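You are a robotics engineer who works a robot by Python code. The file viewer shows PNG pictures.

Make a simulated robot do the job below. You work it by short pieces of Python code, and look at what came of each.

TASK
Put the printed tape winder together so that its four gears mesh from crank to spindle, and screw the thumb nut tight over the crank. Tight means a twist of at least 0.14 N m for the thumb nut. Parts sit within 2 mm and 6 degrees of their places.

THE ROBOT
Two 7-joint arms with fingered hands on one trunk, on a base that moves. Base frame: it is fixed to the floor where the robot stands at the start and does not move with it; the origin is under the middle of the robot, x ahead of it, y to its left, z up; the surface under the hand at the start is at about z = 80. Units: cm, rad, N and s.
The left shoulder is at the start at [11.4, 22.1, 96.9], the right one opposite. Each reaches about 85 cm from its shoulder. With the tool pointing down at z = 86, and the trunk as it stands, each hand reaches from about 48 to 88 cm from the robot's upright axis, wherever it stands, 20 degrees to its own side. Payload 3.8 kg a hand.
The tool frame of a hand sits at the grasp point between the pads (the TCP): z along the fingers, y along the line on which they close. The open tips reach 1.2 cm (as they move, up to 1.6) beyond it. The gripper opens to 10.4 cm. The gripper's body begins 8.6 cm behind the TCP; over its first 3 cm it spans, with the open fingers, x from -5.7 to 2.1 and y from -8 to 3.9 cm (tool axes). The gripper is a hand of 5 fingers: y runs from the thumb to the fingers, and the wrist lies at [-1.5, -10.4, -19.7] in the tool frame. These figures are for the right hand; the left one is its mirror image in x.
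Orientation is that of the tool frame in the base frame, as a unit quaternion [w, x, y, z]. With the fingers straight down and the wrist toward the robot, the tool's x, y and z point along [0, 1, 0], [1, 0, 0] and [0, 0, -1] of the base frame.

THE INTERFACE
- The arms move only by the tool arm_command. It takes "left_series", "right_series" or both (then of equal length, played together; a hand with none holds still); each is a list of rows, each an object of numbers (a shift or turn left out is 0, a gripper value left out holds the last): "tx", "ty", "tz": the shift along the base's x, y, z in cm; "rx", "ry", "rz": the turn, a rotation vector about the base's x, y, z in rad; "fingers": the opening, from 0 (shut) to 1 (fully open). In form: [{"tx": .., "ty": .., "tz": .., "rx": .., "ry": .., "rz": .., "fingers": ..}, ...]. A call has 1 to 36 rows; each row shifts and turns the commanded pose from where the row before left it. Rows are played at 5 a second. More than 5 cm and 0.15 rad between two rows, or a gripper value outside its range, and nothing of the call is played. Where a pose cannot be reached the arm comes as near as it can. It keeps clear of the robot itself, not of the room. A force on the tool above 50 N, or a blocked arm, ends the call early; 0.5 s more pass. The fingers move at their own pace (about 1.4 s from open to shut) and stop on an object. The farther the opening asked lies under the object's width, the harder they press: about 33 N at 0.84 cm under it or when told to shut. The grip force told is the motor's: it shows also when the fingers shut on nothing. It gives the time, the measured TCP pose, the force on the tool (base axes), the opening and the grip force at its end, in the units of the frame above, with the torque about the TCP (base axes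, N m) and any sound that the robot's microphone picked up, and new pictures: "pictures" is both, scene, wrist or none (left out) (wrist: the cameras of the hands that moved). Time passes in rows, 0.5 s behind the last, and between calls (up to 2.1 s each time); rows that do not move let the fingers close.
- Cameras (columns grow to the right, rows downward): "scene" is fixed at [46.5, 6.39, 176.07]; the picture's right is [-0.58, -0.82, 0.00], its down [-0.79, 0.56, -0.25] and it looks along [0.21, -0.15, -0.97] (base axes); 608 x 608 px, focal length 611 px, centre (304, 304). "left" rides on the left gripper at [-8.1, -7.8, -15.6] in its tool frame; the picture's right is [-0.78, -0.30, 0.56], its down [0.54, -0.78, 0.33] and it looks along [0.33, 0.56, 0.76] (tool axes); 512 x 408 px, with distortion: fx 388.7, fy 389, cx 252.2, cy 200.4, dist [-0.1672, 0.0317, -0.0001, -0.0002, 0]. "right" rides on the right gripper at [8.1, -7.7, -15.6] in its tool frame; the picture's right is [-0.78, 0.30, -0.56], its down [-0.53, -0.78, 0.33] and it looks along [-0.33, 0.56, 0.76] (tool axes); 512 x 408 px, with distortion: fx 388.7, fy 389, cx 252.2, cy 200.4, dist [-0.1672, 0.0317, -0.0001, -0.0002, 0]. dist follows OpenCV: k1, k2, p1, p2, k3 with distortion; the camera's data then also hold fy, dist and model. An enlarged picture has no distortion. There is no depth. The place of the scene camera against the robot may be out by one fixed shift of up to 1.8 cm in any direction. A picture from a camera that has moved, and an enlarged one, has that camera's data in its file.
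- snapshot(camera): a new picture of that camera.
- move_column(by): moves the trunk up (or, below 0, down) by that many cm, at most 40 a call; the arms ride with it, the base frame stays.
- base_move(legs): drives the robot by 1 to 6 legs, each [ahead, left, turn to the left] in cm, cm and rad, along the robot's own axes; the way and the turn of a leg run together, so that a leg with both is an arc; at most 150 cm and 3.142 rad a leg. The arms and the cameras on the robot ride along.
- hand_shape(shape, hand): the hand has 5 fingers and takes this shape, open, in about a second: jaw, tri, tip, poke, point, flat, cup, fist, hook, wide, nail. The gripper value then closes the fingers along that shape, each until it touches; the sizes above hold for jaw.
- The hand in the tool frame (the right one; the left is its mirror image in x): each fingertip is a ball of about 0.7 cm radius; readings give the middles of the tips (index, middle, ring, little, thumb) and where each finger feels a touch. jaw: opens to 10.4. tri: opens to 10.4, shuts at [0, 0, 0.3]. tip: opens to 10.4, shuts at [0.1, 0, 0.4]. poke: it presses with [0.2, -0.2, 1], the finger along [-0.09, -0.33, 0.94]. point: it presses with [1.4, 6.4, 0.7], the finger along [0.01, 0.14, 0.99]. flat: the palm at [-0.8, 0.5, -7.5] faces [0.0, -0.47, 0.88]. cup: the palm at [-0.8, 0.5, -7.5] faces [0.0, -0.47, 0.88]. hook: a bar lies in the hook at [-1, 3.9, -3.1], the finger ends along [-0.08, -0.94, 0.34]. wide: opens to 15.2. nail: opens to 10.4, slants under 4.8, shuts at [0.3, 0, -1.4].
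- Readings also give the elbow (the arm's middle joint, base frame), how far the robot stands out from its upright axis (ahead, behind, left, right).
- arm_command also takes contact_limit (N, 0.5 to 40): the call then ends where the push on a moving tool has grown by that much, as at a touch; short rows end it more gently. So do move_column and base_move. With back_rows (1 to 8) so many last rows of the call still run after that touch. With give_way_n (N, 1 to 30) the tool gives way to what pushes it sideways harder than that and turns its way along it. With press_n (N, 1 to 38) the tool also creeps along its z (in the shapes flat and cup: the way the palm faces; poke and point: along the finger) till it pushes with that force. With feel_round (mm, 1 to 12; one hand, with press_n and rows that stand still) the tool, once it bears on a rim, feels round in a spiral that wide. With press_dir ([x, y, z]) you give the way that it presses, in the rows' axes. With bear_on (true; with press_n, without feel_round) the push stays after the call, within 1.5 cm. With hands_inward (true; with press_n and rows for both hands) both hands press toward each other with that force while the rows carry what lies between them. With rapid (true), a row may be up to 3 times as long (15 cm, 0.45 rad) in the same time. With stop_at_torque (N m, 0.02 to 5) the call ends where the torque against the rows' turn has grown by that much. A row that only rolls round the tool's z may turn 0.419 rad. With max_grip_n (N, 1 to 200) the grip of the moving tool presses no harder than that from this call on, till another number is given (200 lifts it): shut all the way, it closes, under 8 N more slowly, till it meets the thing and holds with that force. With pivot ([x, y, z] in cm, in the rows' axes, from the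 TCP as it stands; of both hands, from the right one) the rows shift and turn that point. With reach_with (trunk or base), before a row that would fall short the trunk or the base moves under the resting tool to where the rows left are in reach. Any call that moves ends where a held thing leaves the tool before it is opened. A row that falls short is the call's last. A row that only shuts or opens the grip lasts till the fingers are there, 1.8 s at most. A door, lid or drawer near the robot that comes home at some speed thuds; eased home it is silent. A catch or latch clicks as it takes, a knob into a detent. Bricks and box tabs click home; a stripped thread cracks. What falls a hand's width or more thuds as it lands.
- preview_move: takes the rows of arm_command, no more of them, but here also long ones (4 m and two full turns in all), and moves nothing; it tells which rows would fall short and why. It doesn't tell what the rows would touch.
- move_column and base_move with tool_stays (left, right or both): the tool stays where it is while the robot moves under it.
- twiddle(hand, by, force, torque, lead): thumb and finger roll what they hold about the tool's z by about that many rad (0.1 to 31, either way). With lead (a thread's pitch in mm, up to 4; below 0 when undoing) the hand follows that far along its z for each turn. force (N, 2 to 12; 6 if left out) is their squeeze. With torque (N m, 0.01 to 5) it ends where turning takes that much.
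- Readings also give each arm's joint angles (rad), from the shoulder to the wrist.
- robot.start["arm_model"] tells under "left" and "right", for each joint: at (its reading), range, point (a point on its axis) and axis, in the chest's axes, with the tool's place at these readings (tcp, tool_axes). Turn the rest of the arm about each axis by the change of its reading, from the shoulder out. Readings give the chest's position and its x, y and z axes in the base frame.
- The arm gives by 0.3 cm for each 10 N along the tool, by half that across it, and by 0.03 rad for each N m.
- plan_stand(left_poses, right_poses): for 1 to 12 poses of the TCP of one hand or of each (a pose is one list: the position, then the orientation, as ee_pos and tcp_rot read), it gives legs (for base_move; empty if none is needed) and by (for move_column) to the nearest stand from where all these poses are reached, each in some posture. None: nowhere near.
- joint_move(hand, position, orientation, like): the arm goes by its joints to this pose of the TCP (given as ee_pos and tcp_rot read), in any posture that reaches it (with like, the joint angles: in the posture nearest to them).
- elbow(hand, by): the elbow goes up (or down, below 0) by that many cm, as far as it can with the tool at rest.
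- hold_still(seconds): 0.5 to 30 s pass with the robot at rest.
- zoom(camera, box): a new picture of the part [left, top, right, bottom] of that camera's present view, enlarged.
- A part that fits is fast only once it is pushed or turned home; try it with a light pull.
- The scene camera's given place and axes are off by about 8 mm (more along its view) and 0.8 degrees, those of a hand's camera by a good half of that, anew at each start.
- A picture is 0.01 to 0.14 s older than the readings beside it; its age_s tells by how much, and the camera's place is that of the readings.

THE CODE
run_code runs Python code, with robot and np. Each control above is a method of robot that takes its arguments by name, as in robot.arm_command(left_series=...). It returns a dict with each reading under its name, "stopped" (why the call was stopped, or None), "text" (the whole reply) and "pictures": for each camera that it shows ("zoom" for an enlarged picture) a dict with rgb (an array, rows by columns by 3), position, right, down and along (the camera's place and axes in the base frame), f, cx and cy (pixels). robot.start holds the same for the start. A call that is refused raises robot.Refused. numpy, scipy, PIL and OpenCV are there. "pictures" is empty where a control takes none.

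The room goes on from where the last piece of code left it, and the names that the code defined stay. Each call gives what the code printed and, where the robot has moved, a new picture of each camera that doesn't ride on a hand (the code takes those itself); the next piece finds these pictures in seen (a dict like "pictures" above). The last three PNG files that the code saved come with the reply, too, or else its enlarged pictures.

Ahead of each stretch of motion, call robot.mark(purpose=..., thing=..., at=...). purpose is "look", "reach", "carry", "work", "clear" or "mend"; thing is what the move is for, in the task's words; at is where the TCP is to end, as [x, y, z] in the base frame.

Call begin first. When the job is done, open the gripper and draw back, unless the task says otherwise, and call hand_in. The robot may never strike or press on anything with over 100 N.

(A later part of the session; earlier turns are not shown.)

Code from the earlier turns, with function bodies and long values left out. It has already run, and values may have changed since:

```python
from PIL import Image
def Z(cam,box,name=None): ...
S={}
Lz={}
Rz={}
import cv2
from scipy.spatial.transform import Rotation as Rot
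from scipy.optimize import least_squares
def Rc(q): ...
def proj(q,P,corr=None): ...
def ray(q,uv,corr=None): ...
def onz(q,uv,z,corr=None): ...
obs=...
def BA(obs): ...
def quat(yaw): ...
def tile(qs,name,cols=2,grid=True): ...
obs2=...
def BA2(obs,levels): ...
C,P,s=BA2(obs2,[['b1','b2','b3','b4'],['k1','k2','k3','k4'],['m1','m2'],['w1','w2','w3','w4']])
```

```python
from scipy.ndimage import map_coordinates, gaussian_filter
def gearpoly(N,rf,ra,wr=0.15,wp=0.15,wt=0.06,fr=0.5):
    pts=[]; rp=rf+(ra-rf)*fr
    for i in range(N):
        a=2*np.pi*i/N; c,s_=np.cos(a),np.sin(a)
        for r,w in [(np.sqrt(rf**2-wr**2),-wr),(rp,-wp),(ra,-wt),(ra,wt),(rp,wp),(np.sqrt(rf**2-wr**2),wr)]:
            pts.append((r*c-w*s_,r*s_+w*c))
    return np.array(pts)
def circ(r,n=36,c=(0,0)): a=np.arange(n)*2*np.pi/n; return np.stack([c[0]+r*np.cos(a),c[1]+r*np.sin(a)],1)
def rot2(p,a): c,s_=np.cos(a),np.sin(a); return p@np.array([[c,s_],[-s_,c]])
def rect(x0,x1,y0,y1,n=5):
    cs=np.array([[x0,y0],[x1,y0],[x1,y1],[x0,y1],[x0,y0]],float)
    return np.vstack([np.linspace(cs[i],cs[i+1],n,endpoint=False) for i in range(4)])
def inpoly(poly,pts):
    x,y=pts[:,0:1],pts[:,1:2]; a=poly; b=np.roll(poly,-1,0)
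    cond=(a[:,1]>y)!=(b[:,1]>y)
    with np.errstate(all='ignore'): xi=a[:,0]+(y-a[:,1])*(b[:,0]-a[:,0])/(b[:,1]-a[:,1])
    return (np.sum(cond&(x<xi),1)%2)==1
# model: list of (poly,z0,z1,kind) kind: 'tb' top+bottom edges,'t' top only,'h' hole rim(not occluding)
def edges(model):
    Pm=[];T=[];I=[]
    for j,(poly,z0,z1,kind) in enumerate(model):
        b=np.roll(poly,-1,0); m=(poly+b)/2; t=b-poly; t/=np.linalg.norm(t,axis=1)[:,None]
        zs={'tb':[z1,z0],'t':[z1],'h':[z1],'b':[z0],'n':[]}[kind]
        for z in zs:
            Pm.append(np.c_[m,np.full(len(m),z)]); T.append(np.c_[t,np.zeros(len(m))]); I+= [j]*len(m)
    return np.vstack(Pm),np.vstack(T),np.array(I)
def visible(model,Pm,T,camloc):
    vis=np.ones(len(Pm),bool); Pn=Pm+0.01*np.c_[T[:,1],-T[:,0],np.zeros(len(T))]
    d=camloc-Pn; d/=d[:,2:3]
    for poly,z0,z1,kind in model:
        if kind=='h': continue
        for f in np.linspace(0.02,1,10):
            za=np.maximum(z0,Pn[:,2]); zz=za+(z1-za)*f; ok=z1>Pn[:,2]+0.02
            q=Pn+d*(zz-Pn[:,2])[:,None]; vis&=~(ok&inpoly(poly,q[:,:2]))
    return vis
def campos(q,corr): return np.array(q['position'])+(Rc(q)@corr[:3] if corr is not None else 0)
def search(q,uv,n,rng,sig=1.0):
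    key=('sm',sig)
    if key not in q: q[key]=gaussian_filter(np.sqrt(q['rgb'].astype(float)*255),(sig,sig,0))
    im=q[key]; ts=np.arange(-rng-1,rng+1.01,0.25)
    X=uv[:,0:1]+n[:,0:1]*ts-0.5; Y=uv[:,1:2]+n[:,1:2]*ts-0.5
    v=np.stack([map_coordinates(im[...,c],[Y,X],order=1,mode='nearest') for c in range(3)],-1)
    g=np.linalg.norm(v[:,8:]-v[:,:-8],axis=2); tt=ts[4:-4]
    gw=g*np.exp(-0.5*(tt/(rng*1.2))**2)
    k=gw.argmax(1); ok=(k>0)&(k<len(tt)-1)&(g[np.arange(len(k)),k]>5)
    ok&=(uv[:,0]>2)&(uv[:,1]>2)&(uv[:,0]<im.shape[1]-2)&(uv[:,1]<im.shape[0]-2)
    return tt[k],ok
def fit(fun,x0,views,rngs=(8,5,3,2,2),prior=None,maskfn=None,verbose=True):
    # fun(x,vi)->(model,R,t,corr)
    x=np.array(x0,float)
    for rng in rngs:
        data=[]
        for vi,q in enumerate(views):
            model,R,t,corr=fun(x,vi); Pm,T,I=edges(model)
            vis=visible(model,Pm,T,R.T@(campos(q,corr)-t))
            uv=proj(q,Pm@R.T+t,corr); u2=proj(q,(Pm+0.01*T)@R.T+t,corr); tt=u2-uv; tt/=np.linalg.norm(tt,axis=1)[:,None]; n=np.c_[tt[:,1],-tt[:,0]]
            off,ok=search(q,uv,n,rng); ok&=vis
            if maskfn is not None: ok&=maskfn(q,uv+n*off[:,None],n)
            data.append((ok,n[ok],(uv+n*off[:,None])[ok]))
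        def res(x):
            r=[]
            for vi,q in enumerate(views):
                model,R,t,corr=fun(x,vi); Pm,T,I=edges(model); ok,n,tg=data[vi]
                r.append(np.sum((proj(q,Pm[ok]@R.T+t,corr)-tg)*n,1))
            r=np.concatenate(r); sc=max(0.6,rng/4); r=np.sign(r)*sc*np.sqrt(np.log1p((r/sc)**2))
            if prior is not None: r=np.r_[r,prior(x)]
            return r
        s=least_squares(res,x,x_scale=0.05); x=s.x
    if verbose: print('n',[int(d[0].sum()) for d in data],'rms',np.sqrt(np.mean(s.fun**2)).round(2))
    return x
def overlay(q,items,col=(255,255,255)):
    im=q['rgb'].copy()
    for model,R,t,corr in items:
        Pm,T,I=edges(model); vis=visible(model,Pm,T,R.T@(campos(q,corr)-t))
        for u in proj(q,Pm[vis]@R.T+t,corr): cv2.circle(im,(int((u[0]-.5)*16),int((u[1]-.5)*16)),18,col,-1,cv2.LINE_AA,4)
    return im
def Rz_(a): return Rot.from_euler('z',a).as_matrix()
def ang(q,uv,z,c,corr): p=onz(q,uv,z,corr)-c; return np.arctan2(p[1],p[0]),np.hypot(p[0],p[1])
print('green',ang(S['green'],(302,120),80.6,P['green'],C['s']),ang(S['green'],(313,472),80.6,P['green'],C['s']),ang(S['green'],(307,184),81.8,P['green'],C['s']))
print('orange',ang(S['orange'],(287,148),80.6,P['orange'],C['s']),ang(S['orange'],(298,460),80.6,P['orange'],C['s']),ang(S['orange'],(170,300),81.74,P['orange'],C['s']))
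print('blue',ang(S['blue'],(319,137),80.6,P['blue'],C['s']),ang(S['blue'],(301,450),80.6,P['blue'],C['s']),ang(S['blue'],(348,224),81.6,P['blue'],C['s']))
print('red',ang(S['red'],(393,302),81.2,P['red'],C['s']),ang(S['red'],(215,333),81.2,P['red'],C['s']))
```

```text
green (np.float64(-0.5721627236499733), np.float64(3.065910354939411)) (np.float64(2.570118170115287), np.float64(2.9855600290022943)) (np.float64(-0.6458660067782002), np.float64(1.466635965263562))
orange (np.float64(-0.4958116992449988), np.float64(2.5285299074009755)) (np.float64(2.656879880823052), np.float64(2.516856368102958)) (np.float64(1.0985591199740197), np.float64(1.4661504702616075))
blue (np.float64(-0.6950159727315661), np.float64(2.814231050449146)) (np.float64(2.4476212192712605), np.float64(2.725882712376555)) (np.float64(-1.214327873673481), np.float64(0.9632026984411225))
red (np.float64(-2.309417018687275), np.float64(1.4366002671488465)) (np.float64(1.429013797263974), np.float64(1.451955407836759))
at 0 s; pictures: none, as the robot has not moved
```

```python
def m_comp(N,ra,rf,h1,h2,rap,rfp,dph,rh=0.43,w=(0.15,0.15,0.06)):
    return [(gearpoly(N,rf,ra,*w),0,h1,'tb'),(rot2(gearpoly(10,rfp,rap,*w),dph),h1,h2,'t'),(circ(rh,24),0,h2,'h')]
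def m_blue(ra,rf,h1,h2,hs,dph,rh=0.43,w=(0.15,0.15,0.06)):
    return [(gearpoly(22,rf,ra,*w),0,h1,'tb'),(rot2(rect(-hs,hs,-hs,hs),dph),h1,h2,'tb'),(circ(rh,24),0,h2,'h')]
def fg(N,cs):
    def f(x,vi):
        t=x[:3].copy()
        if vi==1: t=t+np.r_[x[15:17],0]
        return m_comp(N,*x[4:11],rh=x[11],w=x[12:15]),Rz_(x[3]),t,C[cs[vi]]
    return f
G={}
Lz['orange']=Z('left',[285,118,330,163])
Rz['blue']=Z('right',[190,122,235,167])
xg=fit(fg(24,'sr'),[*P['green'][:2],79.9,-0.572,3.03,2.55,0.7,1.9,1.46,0.92,-0.07,0.43,.15,.15,.06,0,0],[S['green'],Rz['green']],rngs=(8,6,4,3,2,2),prior=lambda x:np.r_[(x[2]+x[7]-P['green'][2])/0.01])
xo=fit(fg(20,'sl'),[*P['orange'][:2],79.85,-0.49,2.53,2.08,0.7,1.9,1.46,0.92,1.59,0.43,.15,.15,.06,0,0],[S['orange'],Lz['orange']],rngs=(8,6,4,3,2,2),prior=lambda x:np.r_[(x[2]+x[7]-P['orange'][2])/0.01])
def fb(x,vi):
    t=x[:3].copy()
    if vi==1: t=t+np.r_[x[14:16],0]
    return m_blue(*x[4:10],rh=x[10],w=x[11:14]),Rz_(x[3]),t,C['sr'[vi]]
xb=fit(fb,[*P['blue'][:2],79.8,-0.695,2.77,2.3,0.8,1.8,0.7,-1.214+0.785+0.695,0.43,.15,.15,.06,0,0],[S['blue'],Rz['blue']],rngs=(8,6,4,3,2,2),prior=lambda x:np.r_[(x[2]+x[7]-P['blue'][2])/0.01])
print(xg,xo,xb,sep='\n')
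tile([overlay(S['green'],[fg(24,'sr')(xg,0)]),overlay(Rz['green'],[fg(24,'sr')(xg,1)])],'a.png')
tile([overlay(S['orange'],[fg(20,'sl')(xo,0)]),overlay(Lz['orange'],[fg(20,'sl')(xo,1)])],'b.png')
tile([overlay(S['blue'],[fb(xb,0)]),overlay(Rz['blue'],[fb(xb,1)])],'c.png')
```

```text
code12:7: RuntimeWarning: invalid value encountered in sqrt
  for r,w in [(np.sqrt(rf**2-wr**2),-wr),(rp,-wp),(ra,-wt),(ra,wt),(rp,wp),(np.sqrt(rf**2-wr**2),wr)]:
n [151, 158] rms 0.49
n [49, 47] rms 0.37
n [79, 73] rms 0.38
[80.119 -8.584 79.871 -0.589  3.011  2.554  0.912  1.944  1.48   1.057 -0.071  0.428 -0.081  0.241  0.067  0.011 -0.031]
[  85.916   23.854  617.288   -0.124    2.576    3.536 -537.014 -535.549    1.462    3.327    1.494    0.434   -2.844    1.175   -1.929    0.013    0.021]
[ 75.405 -25.306  79.263  -0.754   2.76   11.867   1.472   2.325   0.685   0.384   0.447  11.852 -13.419   8.018  -0.003  -0.037]
at 0 s; pictures: a.png, b.png, c.png
```

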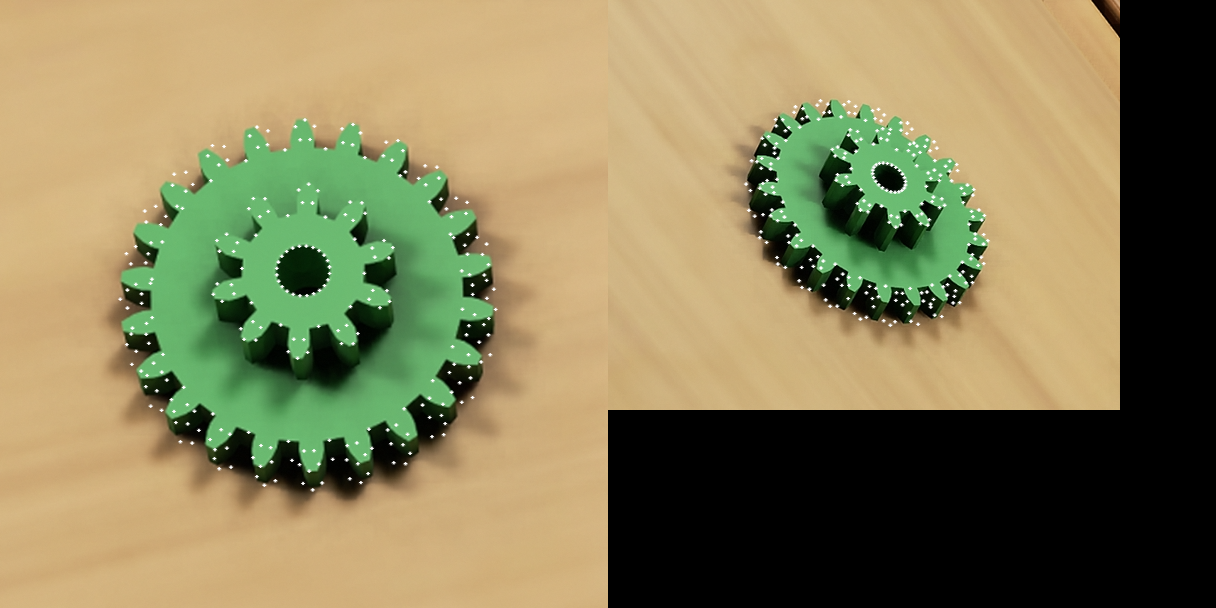

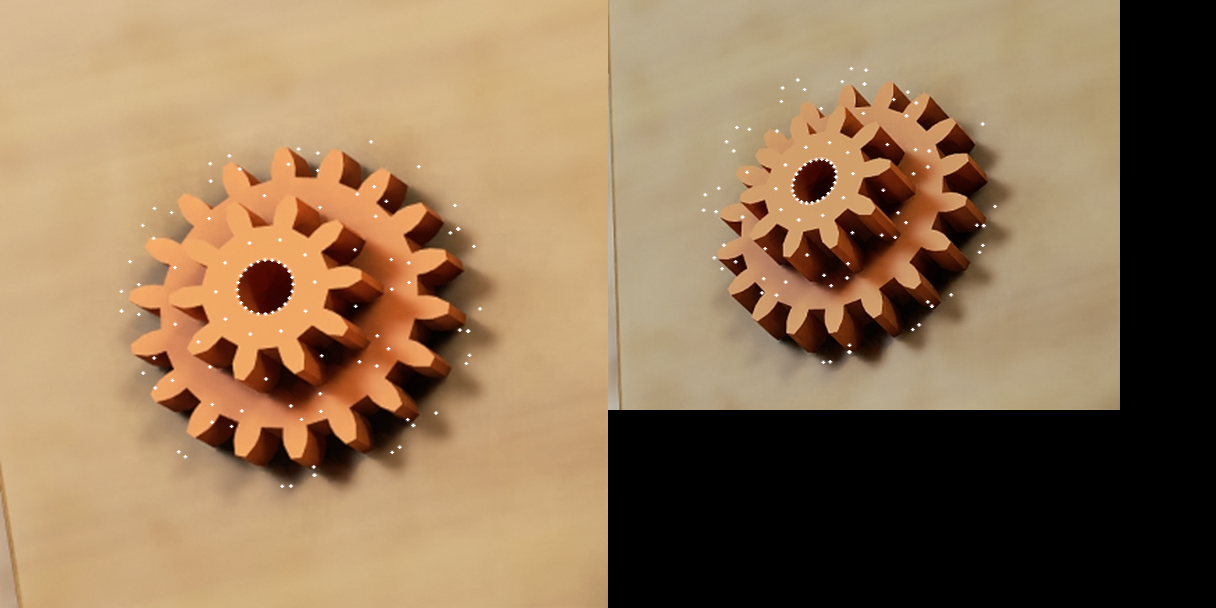

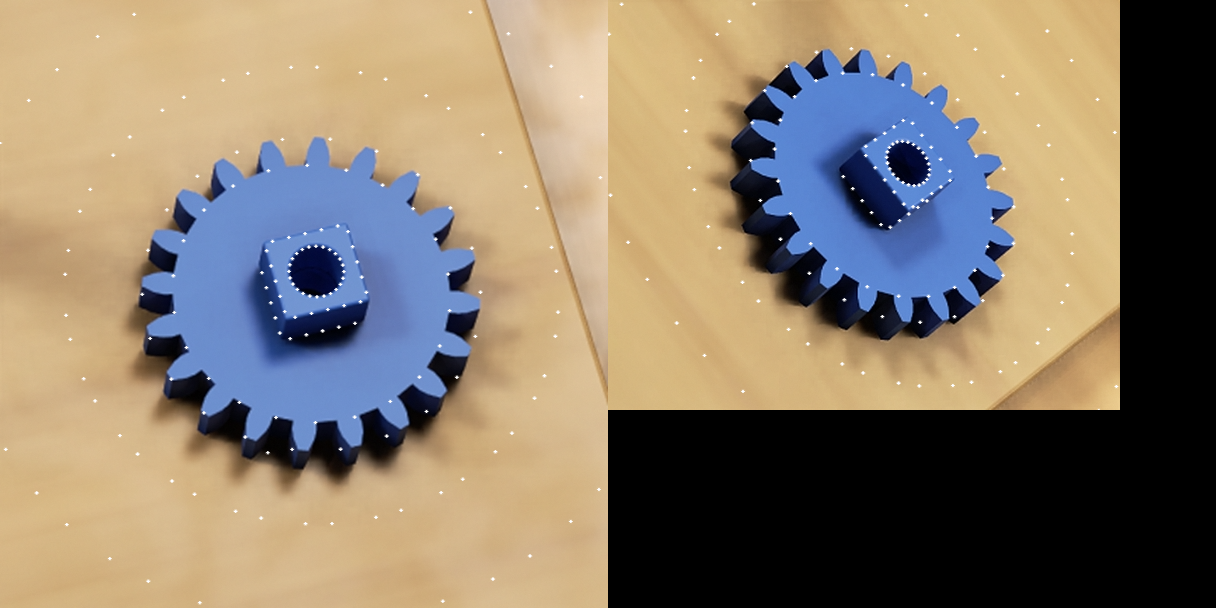

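```python
def fitp(fun,x0,sig,views,extra=None,**kw):
    x0=np.array(x0,float); sig=np.array(sig,float)
    pr=lambda x: np.r_[(x-x0)/sig, (extra(x) if extra else [])]
    return fit(fun,x0,views,prior=pr,**kw)
sg=[.1,.1,.1,.02,.02,.02,.05,.05,.02,.02,.02,.02,.005,.005,.005,.05,.05]
xg=fitp(fg(24,'sr'),[*P['green'][:2],79.95,-0.572,3.02,2.55,0.7,1.87,1.46,0.92,-0.07,0.43,.16,.15,.06,0,0],sg,[S['green'],Rz['green']],rngs=(4,3,3,2,2),extra=lambda x:[(x[2]+x[7]-P['green'][2])/0.01])
xo=fitp(fg(20,'sl'),[*P['orange'][:2],79.87,-0.49,2.53,2.08,0.7,1.87,1.46,0.92,1.59,0.43,.16,.15,.06,0,0],sg,[S['orange'],Lz['orange']],rngs=(4,3,3,2,2),extra=lambda x:[(x[2]+x[7]-P['orange'][2])/0.01])
xb=fitp(fb,[*P['blue'][:2],79.95,-0.695,2.77,2.3,0.8,1.64,0.69,0.33,0.44,.16,.15,.06,0,0],[.1,.1,.1,.02,.02,.02,.05,.05,.02,.02,.02,.005,.005,.005,.05,.05],[S['blue'],Rz['blue']],rngs=(4,3,3,2,2),extra=lambda x:[(x[2]+x[7]-P['blue'][2])/0.01])
print(xg,xo,xb,sep='\n')
tile([overlay(S['green'],[fg(24,'sr')(xg,0)]),overlay(Rz['green'],[fg(24,'sr')(xg,1)])],'a.png')
tile([overlay(S['orange'],[fg(20,'sl')(xo,0)]),overlay(Lz['orange'],[fg(20,'sl')(xo,1)])],'b.png')
tile([overlay(S['blue'],[fb(xb,0)]),overlay(Rz['blue'],[fb(xb,1)])],'c.png')
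```

```text
n [197, 179] rms 0.54
n [161, 165] rms 0.55
n [154, 135] rms 0.5
[80.12  -8.588 79.986 -0.573  3.017  2.526  0.785  1.829  1.485  0.983 -0.086  0.428  0.164  0.16   0.067  0.007 -0.028]
[85.913 23.856 79.947 -0.494  2.514  2.046  0.684  1.792  1.486  0.985  1.584  0.43   0.166  0.163  0.067  0.013  0.019]
[ 75.405 -25.309  79.937  -0.69    2.759   2.273   0.802   1.65    0.684   0.326   0.447   0.157   0.146   0.059  -0.007  -0.036]
at 0 s; pictures: a.png, b.png, c.png
```

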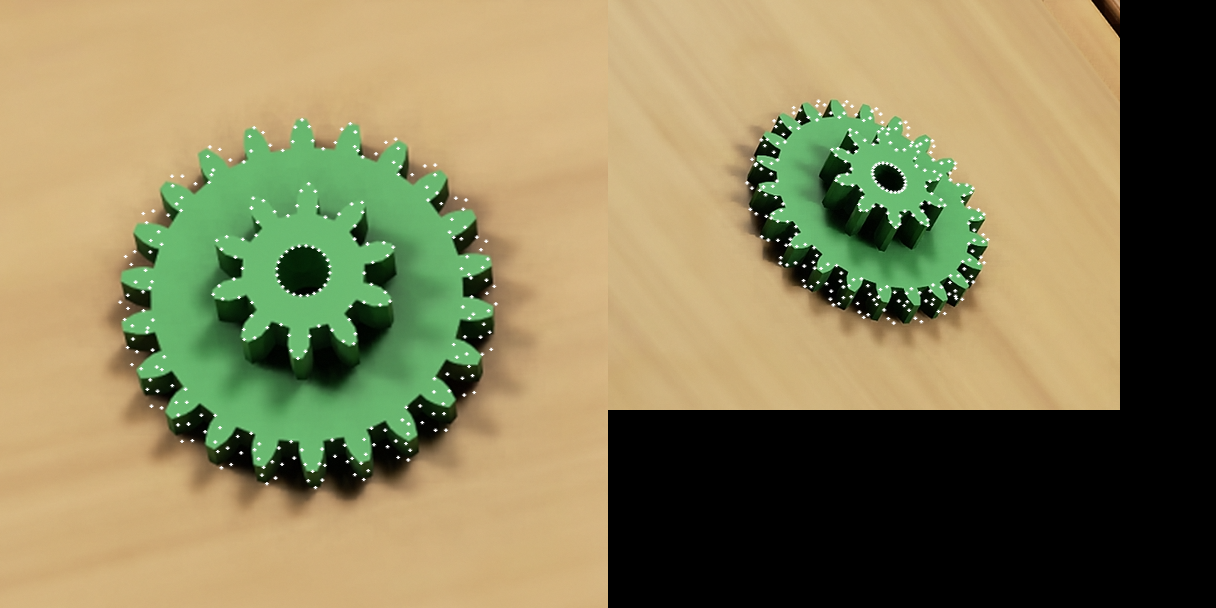

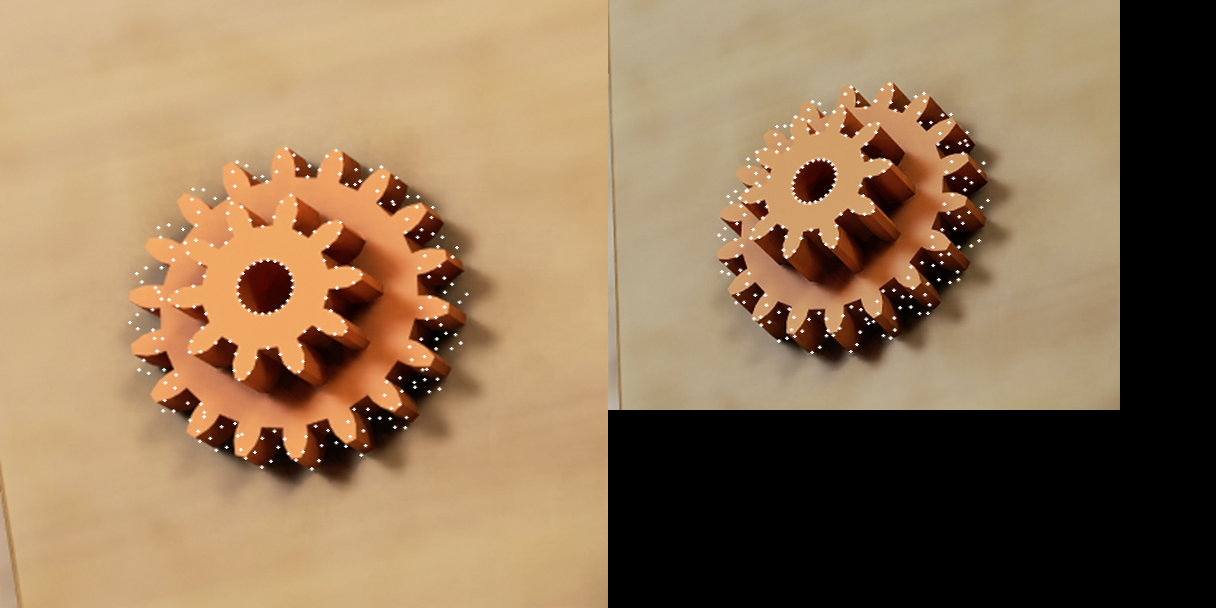

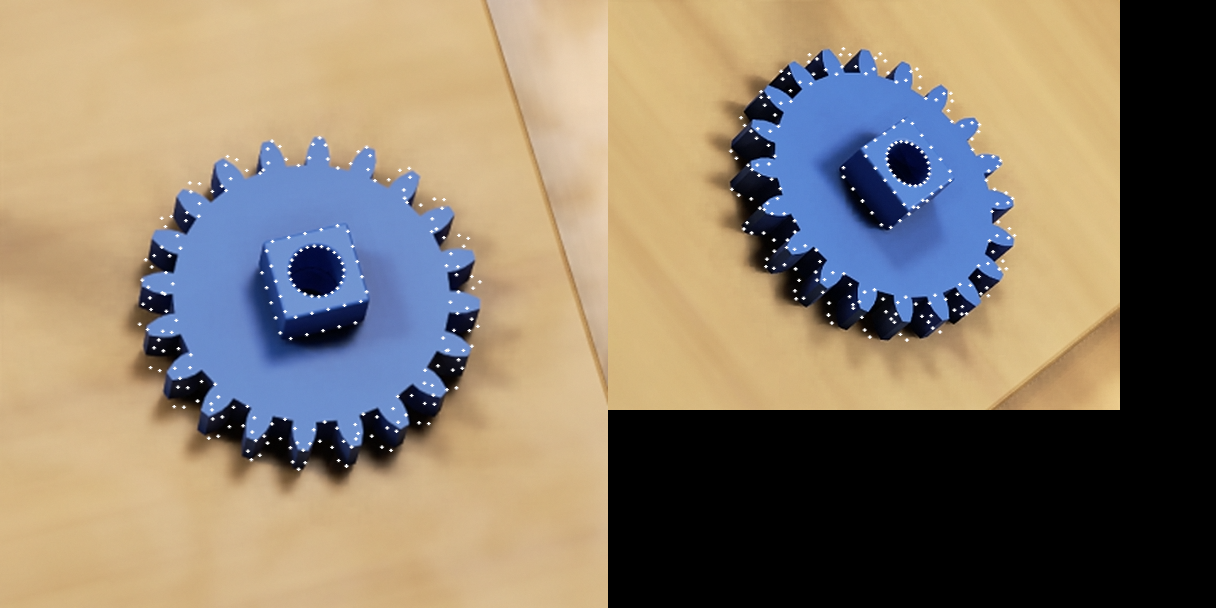

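```python
def m_blue(ra,rf,h1,h2,hs,dph,rh=0.43,w=(0.15,0.15,0.06)):
    return [(gearpoly(20,rf,ra,*w),0,h1,'tb'),(rot2(rect(-hs,hs,-hs,hs),dph),h1,h2,'tb'),(circ(rh,24),0,h2,'h')]
xg=fitp(fg(22,'sr'),xg,sg,[S['green'],Rz['green']],rngs=(4,3,3,2,2),extra=lambda x:[(x[2]+x[7]-P['green'][2])/0.01])
xo=fitp(fg(18,'sl'),xo,sg,[S['orange'],Lz['orange']],rngs=(4,3,3,2,2),extra=lambda x:[(x[2]+x[7]-P['orange'][2])/0.01])
xb=fitp(fb,xb,[.1,.1,.1,.02,.02,.02,.05,.05,.02,.02,.02,.005,.005,.005,.05,.05],[S['blue'],Rz['blue']],rngs=(4,3,3,2,2),extra=lambda x:[(x[2]+x[7]-P['blue'][2])/0.01])
print(xg,xo,xb,sep='\n')
tile([overlay(S['green'],[fg(22,'sr')(xg,0)]),overlay(Rz['green'],[fg(22,'sr')(xg,1)]),overlay(S['orange'],[fg(18,'sl')(xo,0)]),overlay(Lz['orange'],[fg(18,'sl')(xo,1)])],'a.png')
tile([overlay(S['blue'],[fb(xb,0)]),overlay(Rz['blue'],[fb(xb,1)])],'b.png')
Lz['red2']=Z('left',[325,125,375,168]); Rz['crank2']=Z('right',[178,72,228,116])
tile([Lz['red2'],Rz['crank2']],'c.png')
```

```text
n [267, 243] rms 0.43
n [233, 219] rms 0.43
n [218, 206] rms 0.54
[80.119 -8.582 79.977 -0.575  3.016  2.526  0.816  1.84   1.485  0.987 -0.085  0.428  0.175  0.182  0.077  0.007 -0.03 ]
[85.912 23.856 79.915 -0.481  2.511  2.017  0.803  1.824  1.485  0.987  1.572  0.43   0.176  0.182  0.076  0.013  0.019]
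[ 75.407 -25.305  79.923  -0.689   2.765   2.273   0.817   1.666   0.685   0.321   0.447   0.173   0.175   0.071  -0.009  -0.037]
at 0 s; pictures: a.png, b.png, c.png
```

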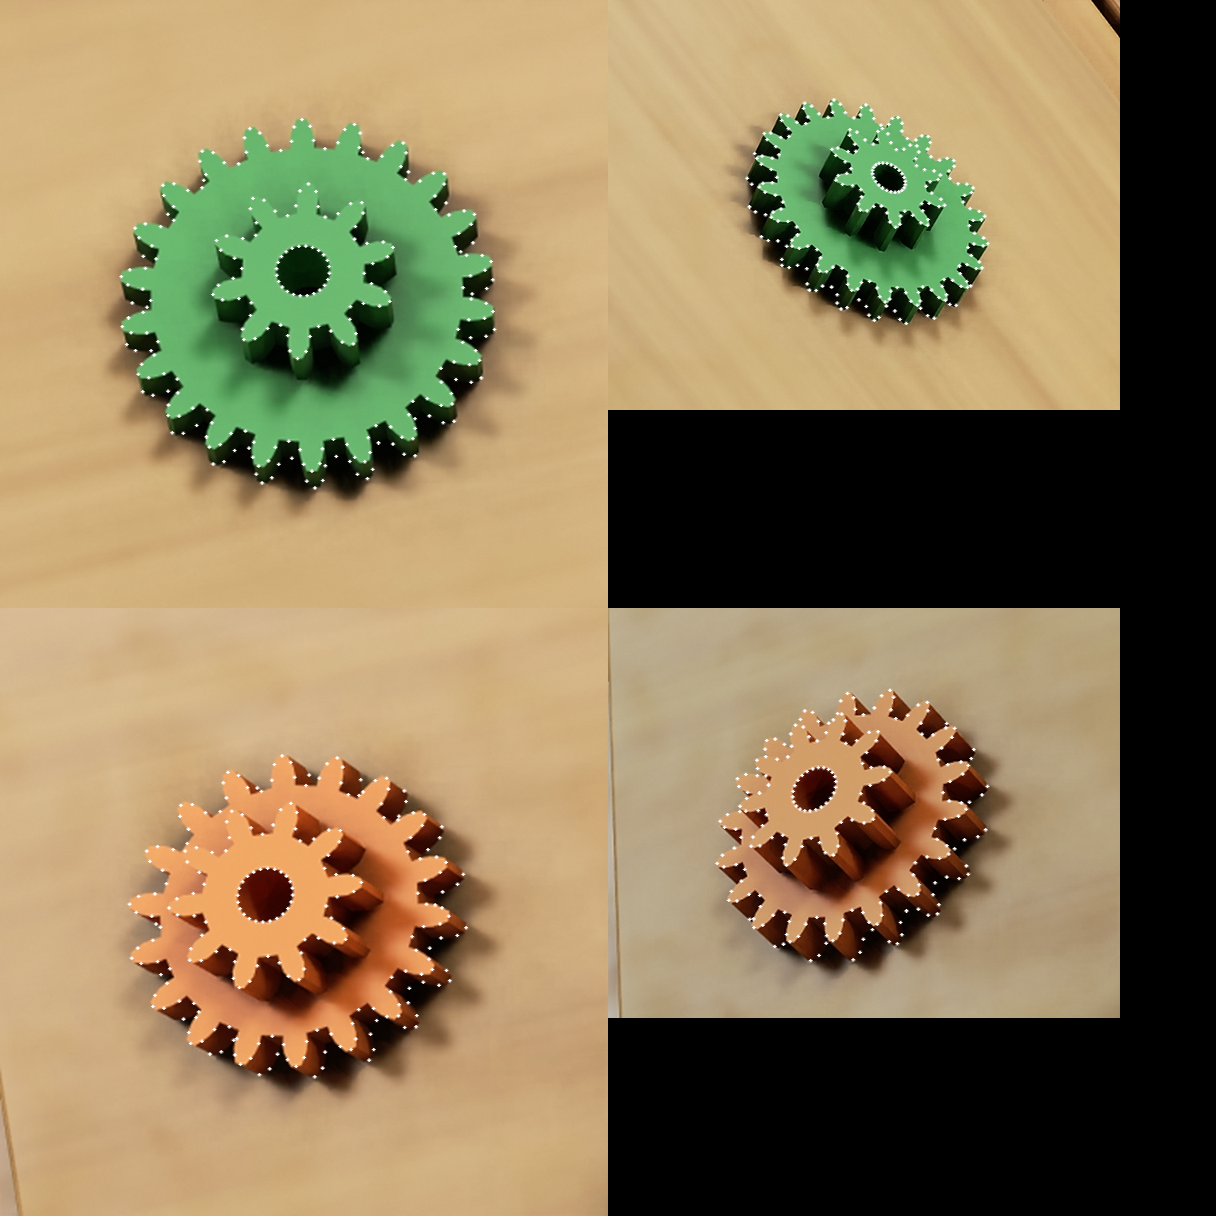

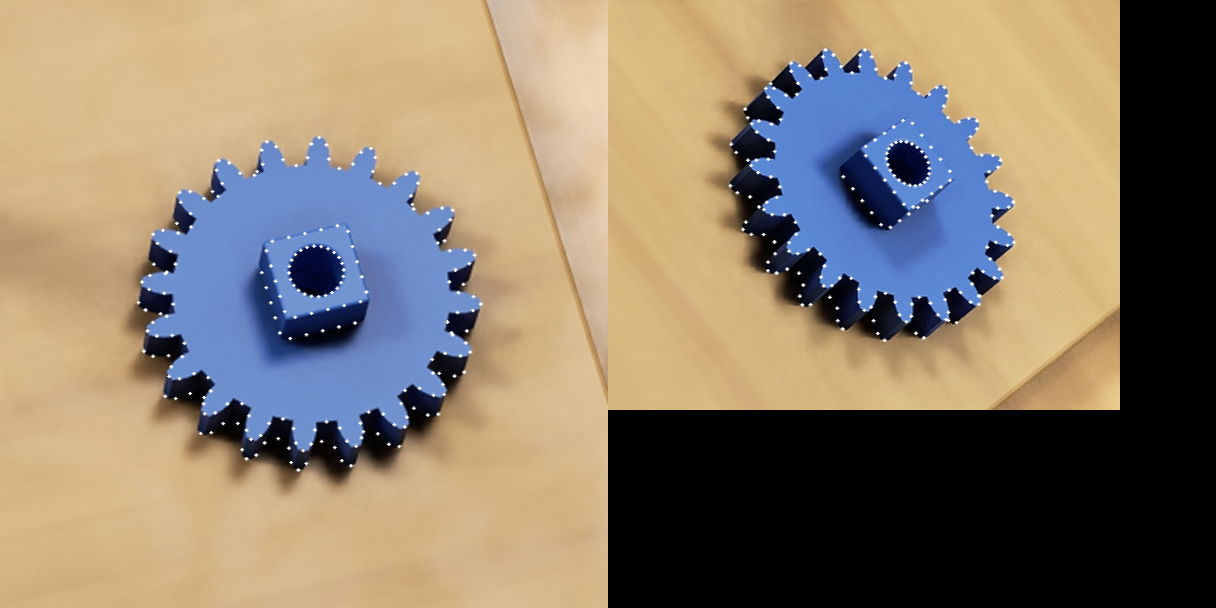

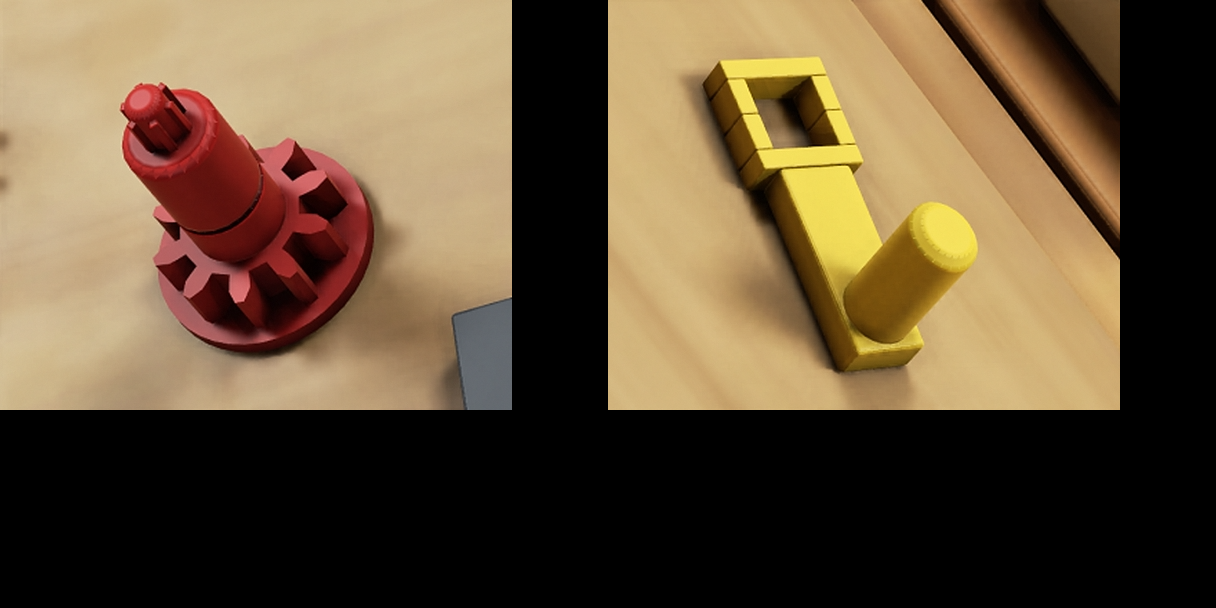

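```python
W=(0.175,0.18,0.075)
def m_red(rF=1.75,hF=0.3,hP=1.1,rc=0.8,hc=2.1,hT=4.3,hS=5.3):
    return [(circ(rF,48),0,hF,'tb'),(gearpoly(10,0.985,1.485,*W),hF,hP,'t'),(circ(rc),hP,hc,'tb'),(circ(rc),hc,hT-0.08,'t'),(circ(0.16,12),hT,hS,'t')]
def fr(x,vi): return m_red(*x[4:11]),Rz_(x[3]),x[:3],C['sl'[vi]]
x0=[*P['red'][:2],79.92,-2.31,1.75,0.3,1.1,0.8,2.1,4.3,5.29]
xr=fitp(fr,x0,[.1,.1,.1,.05,.1,.1,.1,.05,.2,.2,.1],[S['red'],Lz['red2']],rngs=(8,6,4,3,2,2))
print(xr)
def m_nut(r=1.5,h=1.2,rh=0.35):
    p=circ(r,12); p=np.vstack([np.linspace(p[i],p[(i+1)%12],3,endpoint=False) for i in range(12)])
    return [(p,0,h,'tb'),(circ(rh,16),0,h,'h')]
def fn(x,vi): return m_nut(*x[4:7]),Rz_(x[3]),x[:3],C['sl'[vi]]
a0=ang(S['nut'],(281,210),81.15,P['nut'],C['s']); print(a0)
xn=fitp(fn,[*P['nut'][:2],79.95,a0[0],a0[1],1.2,0.36],[.1,.1,.2,.05,.1,.2,.05],[S['nut'],Lz['nut']],rngs=(8,6,4,3,2,2),extra=lambda x:[(x[2]+x[5]-P['nut'][2])/0.01])
print(xn)
tile([overlay(S['red'],[fr(xr,0)]),overlay(Lz['red2'],[fr(xr,1)]),overlay(S['nut'],[fn(xn,0)]),overlay(Lz['nut'],[fn(xn,1)])],'a.png')
def tri(os_):
    A=np.zeros((3,3));b=np.zeros(3)
    for q,uv,c in os_:
        o,d=ray(q,uv,c); M=np.eye(3)-np.outer(d,d); A+=M;b+=M@o
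    return np.linalg.solve(A,b)
for a,b in [((121,223),(112,60)),((261,234),(214,57)),((249,365),(254,162)),((108,353),(151,151)) ]:
    pass
cs=[tri([(S['crank'],a,C['s']),(Rz['crank2'],b,C['r'])]) for a,b in [((121,223),(214,57)),((261,234),(254,162)),((249,365),(151,169)),((108,353),(112,60)),((489,365),(250,351))]]
print(np.array(cs))
```

```text
n [193, 191] rms 0.46
[79.685 18.57  79.952 -2.345  1.741  0.289  1.255  0.756  2.226  4.272  5.292]
(np.float64(-0.42059816978975273), np.float64(1.343294316741353))
n [69, 70] rms 0.44
[73.589 28.684 79.814 -0.417  1.352  1.335  0.372]
[[ 85.039 -17.387  80.752]
 [ 83.541 -19.113  80.694]
 [ 81.743 -17.577  80.693]
 [ 83.239 -15.851  80.805]
 [ 79.461 -20.806  80.757]]
at 0 s; pictures: a.png
```

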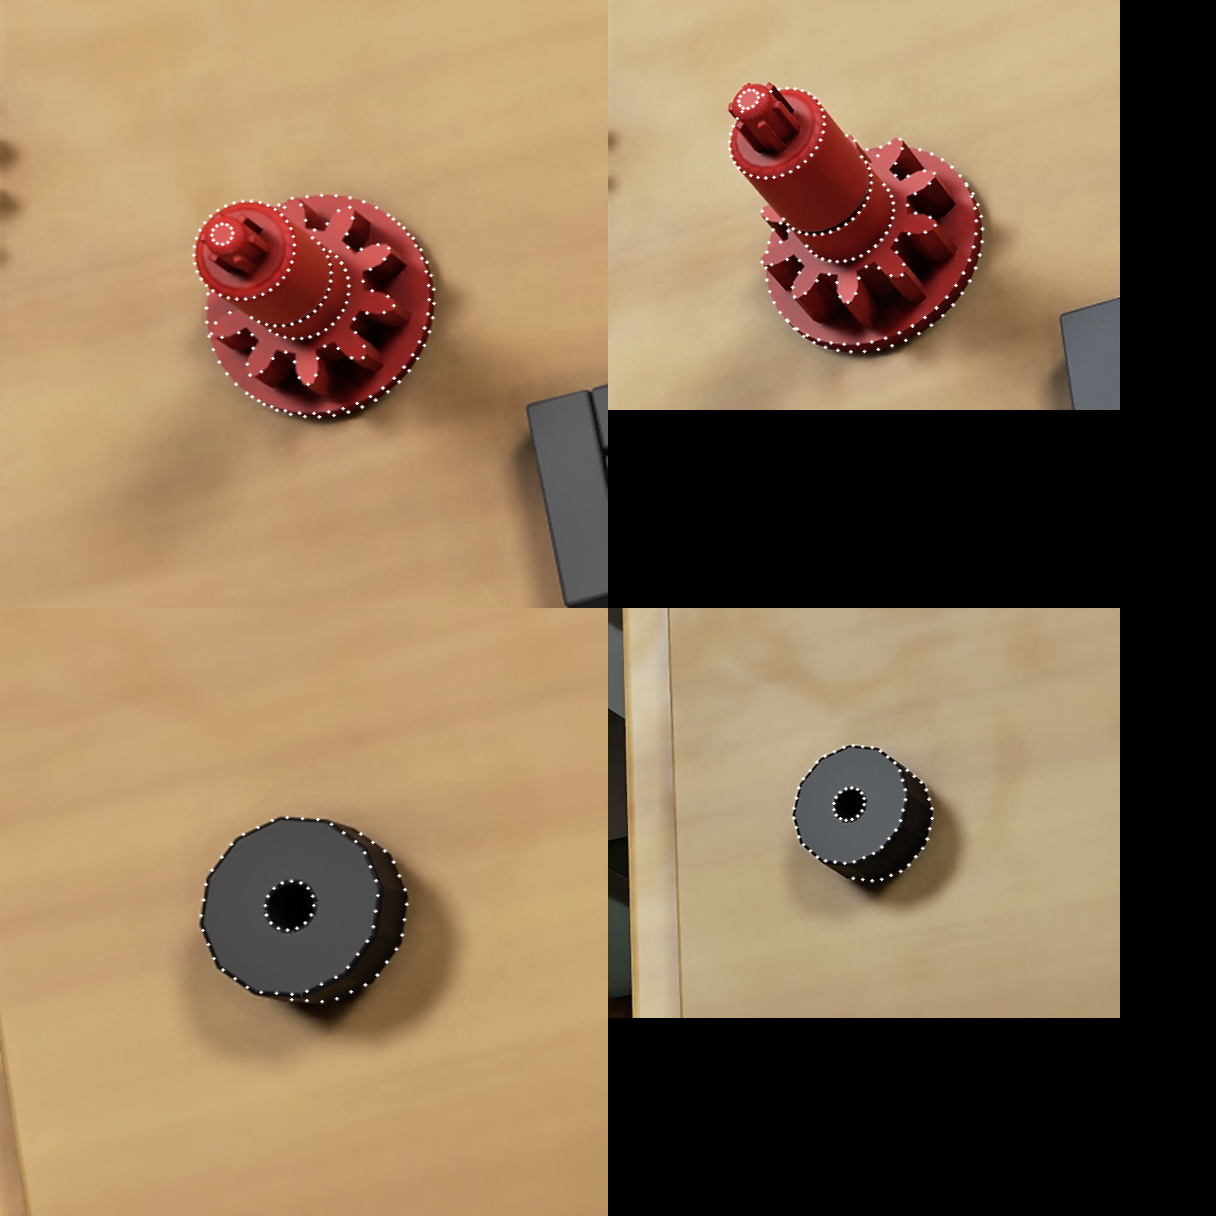

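```python
def m_crank(ho=1.16,hi=0.74,h=0.8,L=4.65,wa=0.75,Lh=3.9,rh=0.68,H=3.6,ha=0.8):
    return [(rect(-ho,ho,-ho,ho,6),0,h,'tb'),(rect(-hi,hi,-hi,hi,5),0,h,'h'),(rect(ho,L,-wa,wa,8),0,ha,'tb'),(circ(rh,24,(Lh,0)),ha,H-0.15,'t'),(circ(rh,24,(Lh,0)),ha,ha+0.01,'t')]
cc=np.mean(cs[:4],0); d=P['handle']-cc; print(cc,np.hypot(*d[:2]),np.arctan2(d[1],d[0]))
def fc(x,vi): return m_crank(*x[4:13]),Rz_(x[3]),x[:3],C['sr'[vi]]
xc=fitp(fc,[cc[0],cc[1],79.93,np.arctan2(d[1],d[0]),1.16,.74,.8,5.0,.75,np.hypot(*d[:2]),.68,3.58,.8],[.1,.1,.1,.05,.05,.05,.1,.2,.1,.1,.05,.1,.1],[S['crank'],Rz['crank2']],rngs=(8,6,4,3,2,2))
print(xc)
tile([overlay(S['crank'],[fc(xc,0)]),overlay(Rz['crank2'],[fc(xc,1)])],'a.png')
zb=81.19
def m_pin(hs,ht,rs=0.66,rp=0.4): 
    return ([(circ(rs,24),0,hs-0.04,'tb')] if hs>0 else [])+[(circ(rp,16),max(hs,0),ht-0.1,'tb')]
def m_p1(hs,h2,ht,rs=0.66,rp=0.4,rt=0.28): return [(circ(rs,24),0,hs-0.04,'tb'),(circ(rp,16),hs,h2-0.08,'tb'),(circ(rt,12),h2,ht-0.08,'t')]
its=lambda c:[(m_p1(2.35,4.05,5.27),np.eye(3),np.r_[P['p1'][:2],zb],C[c]),(m_pin(1.35,3.47),np.eye(3),np.r_[P['p2'][:2],zb],C[c]),(m_pin(0.35,2.57),np.eye(3),np.r_[P['p3'][:2],zb],C[c]),(m_pin(0,2.17),np.eye(3),np.r_[P['p4'][:2],zb],C[c])]
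tile([overlay(Lz['p12'],its('l'),(255,0,0)),overlay(Lz['p34'],its('l'),(255,0,0)),overlay(Rz['p34'],its('r'),(255,0,0)),overlay(S['pinsA'],its('s'),(255,0,0))],'b.png')
```

```text
[ 83.391 -17.482  80.736] 4.268616549588114 -2.2757260189550568
n [132, 133] rms 0.45
[ 83.431 -17.482  79.889  -2.285   1.154   0.765   0.813   5.113   0.794   4.311   0.708   3.663   0.807]
at 0 s; pictures: a.png, b.png
```

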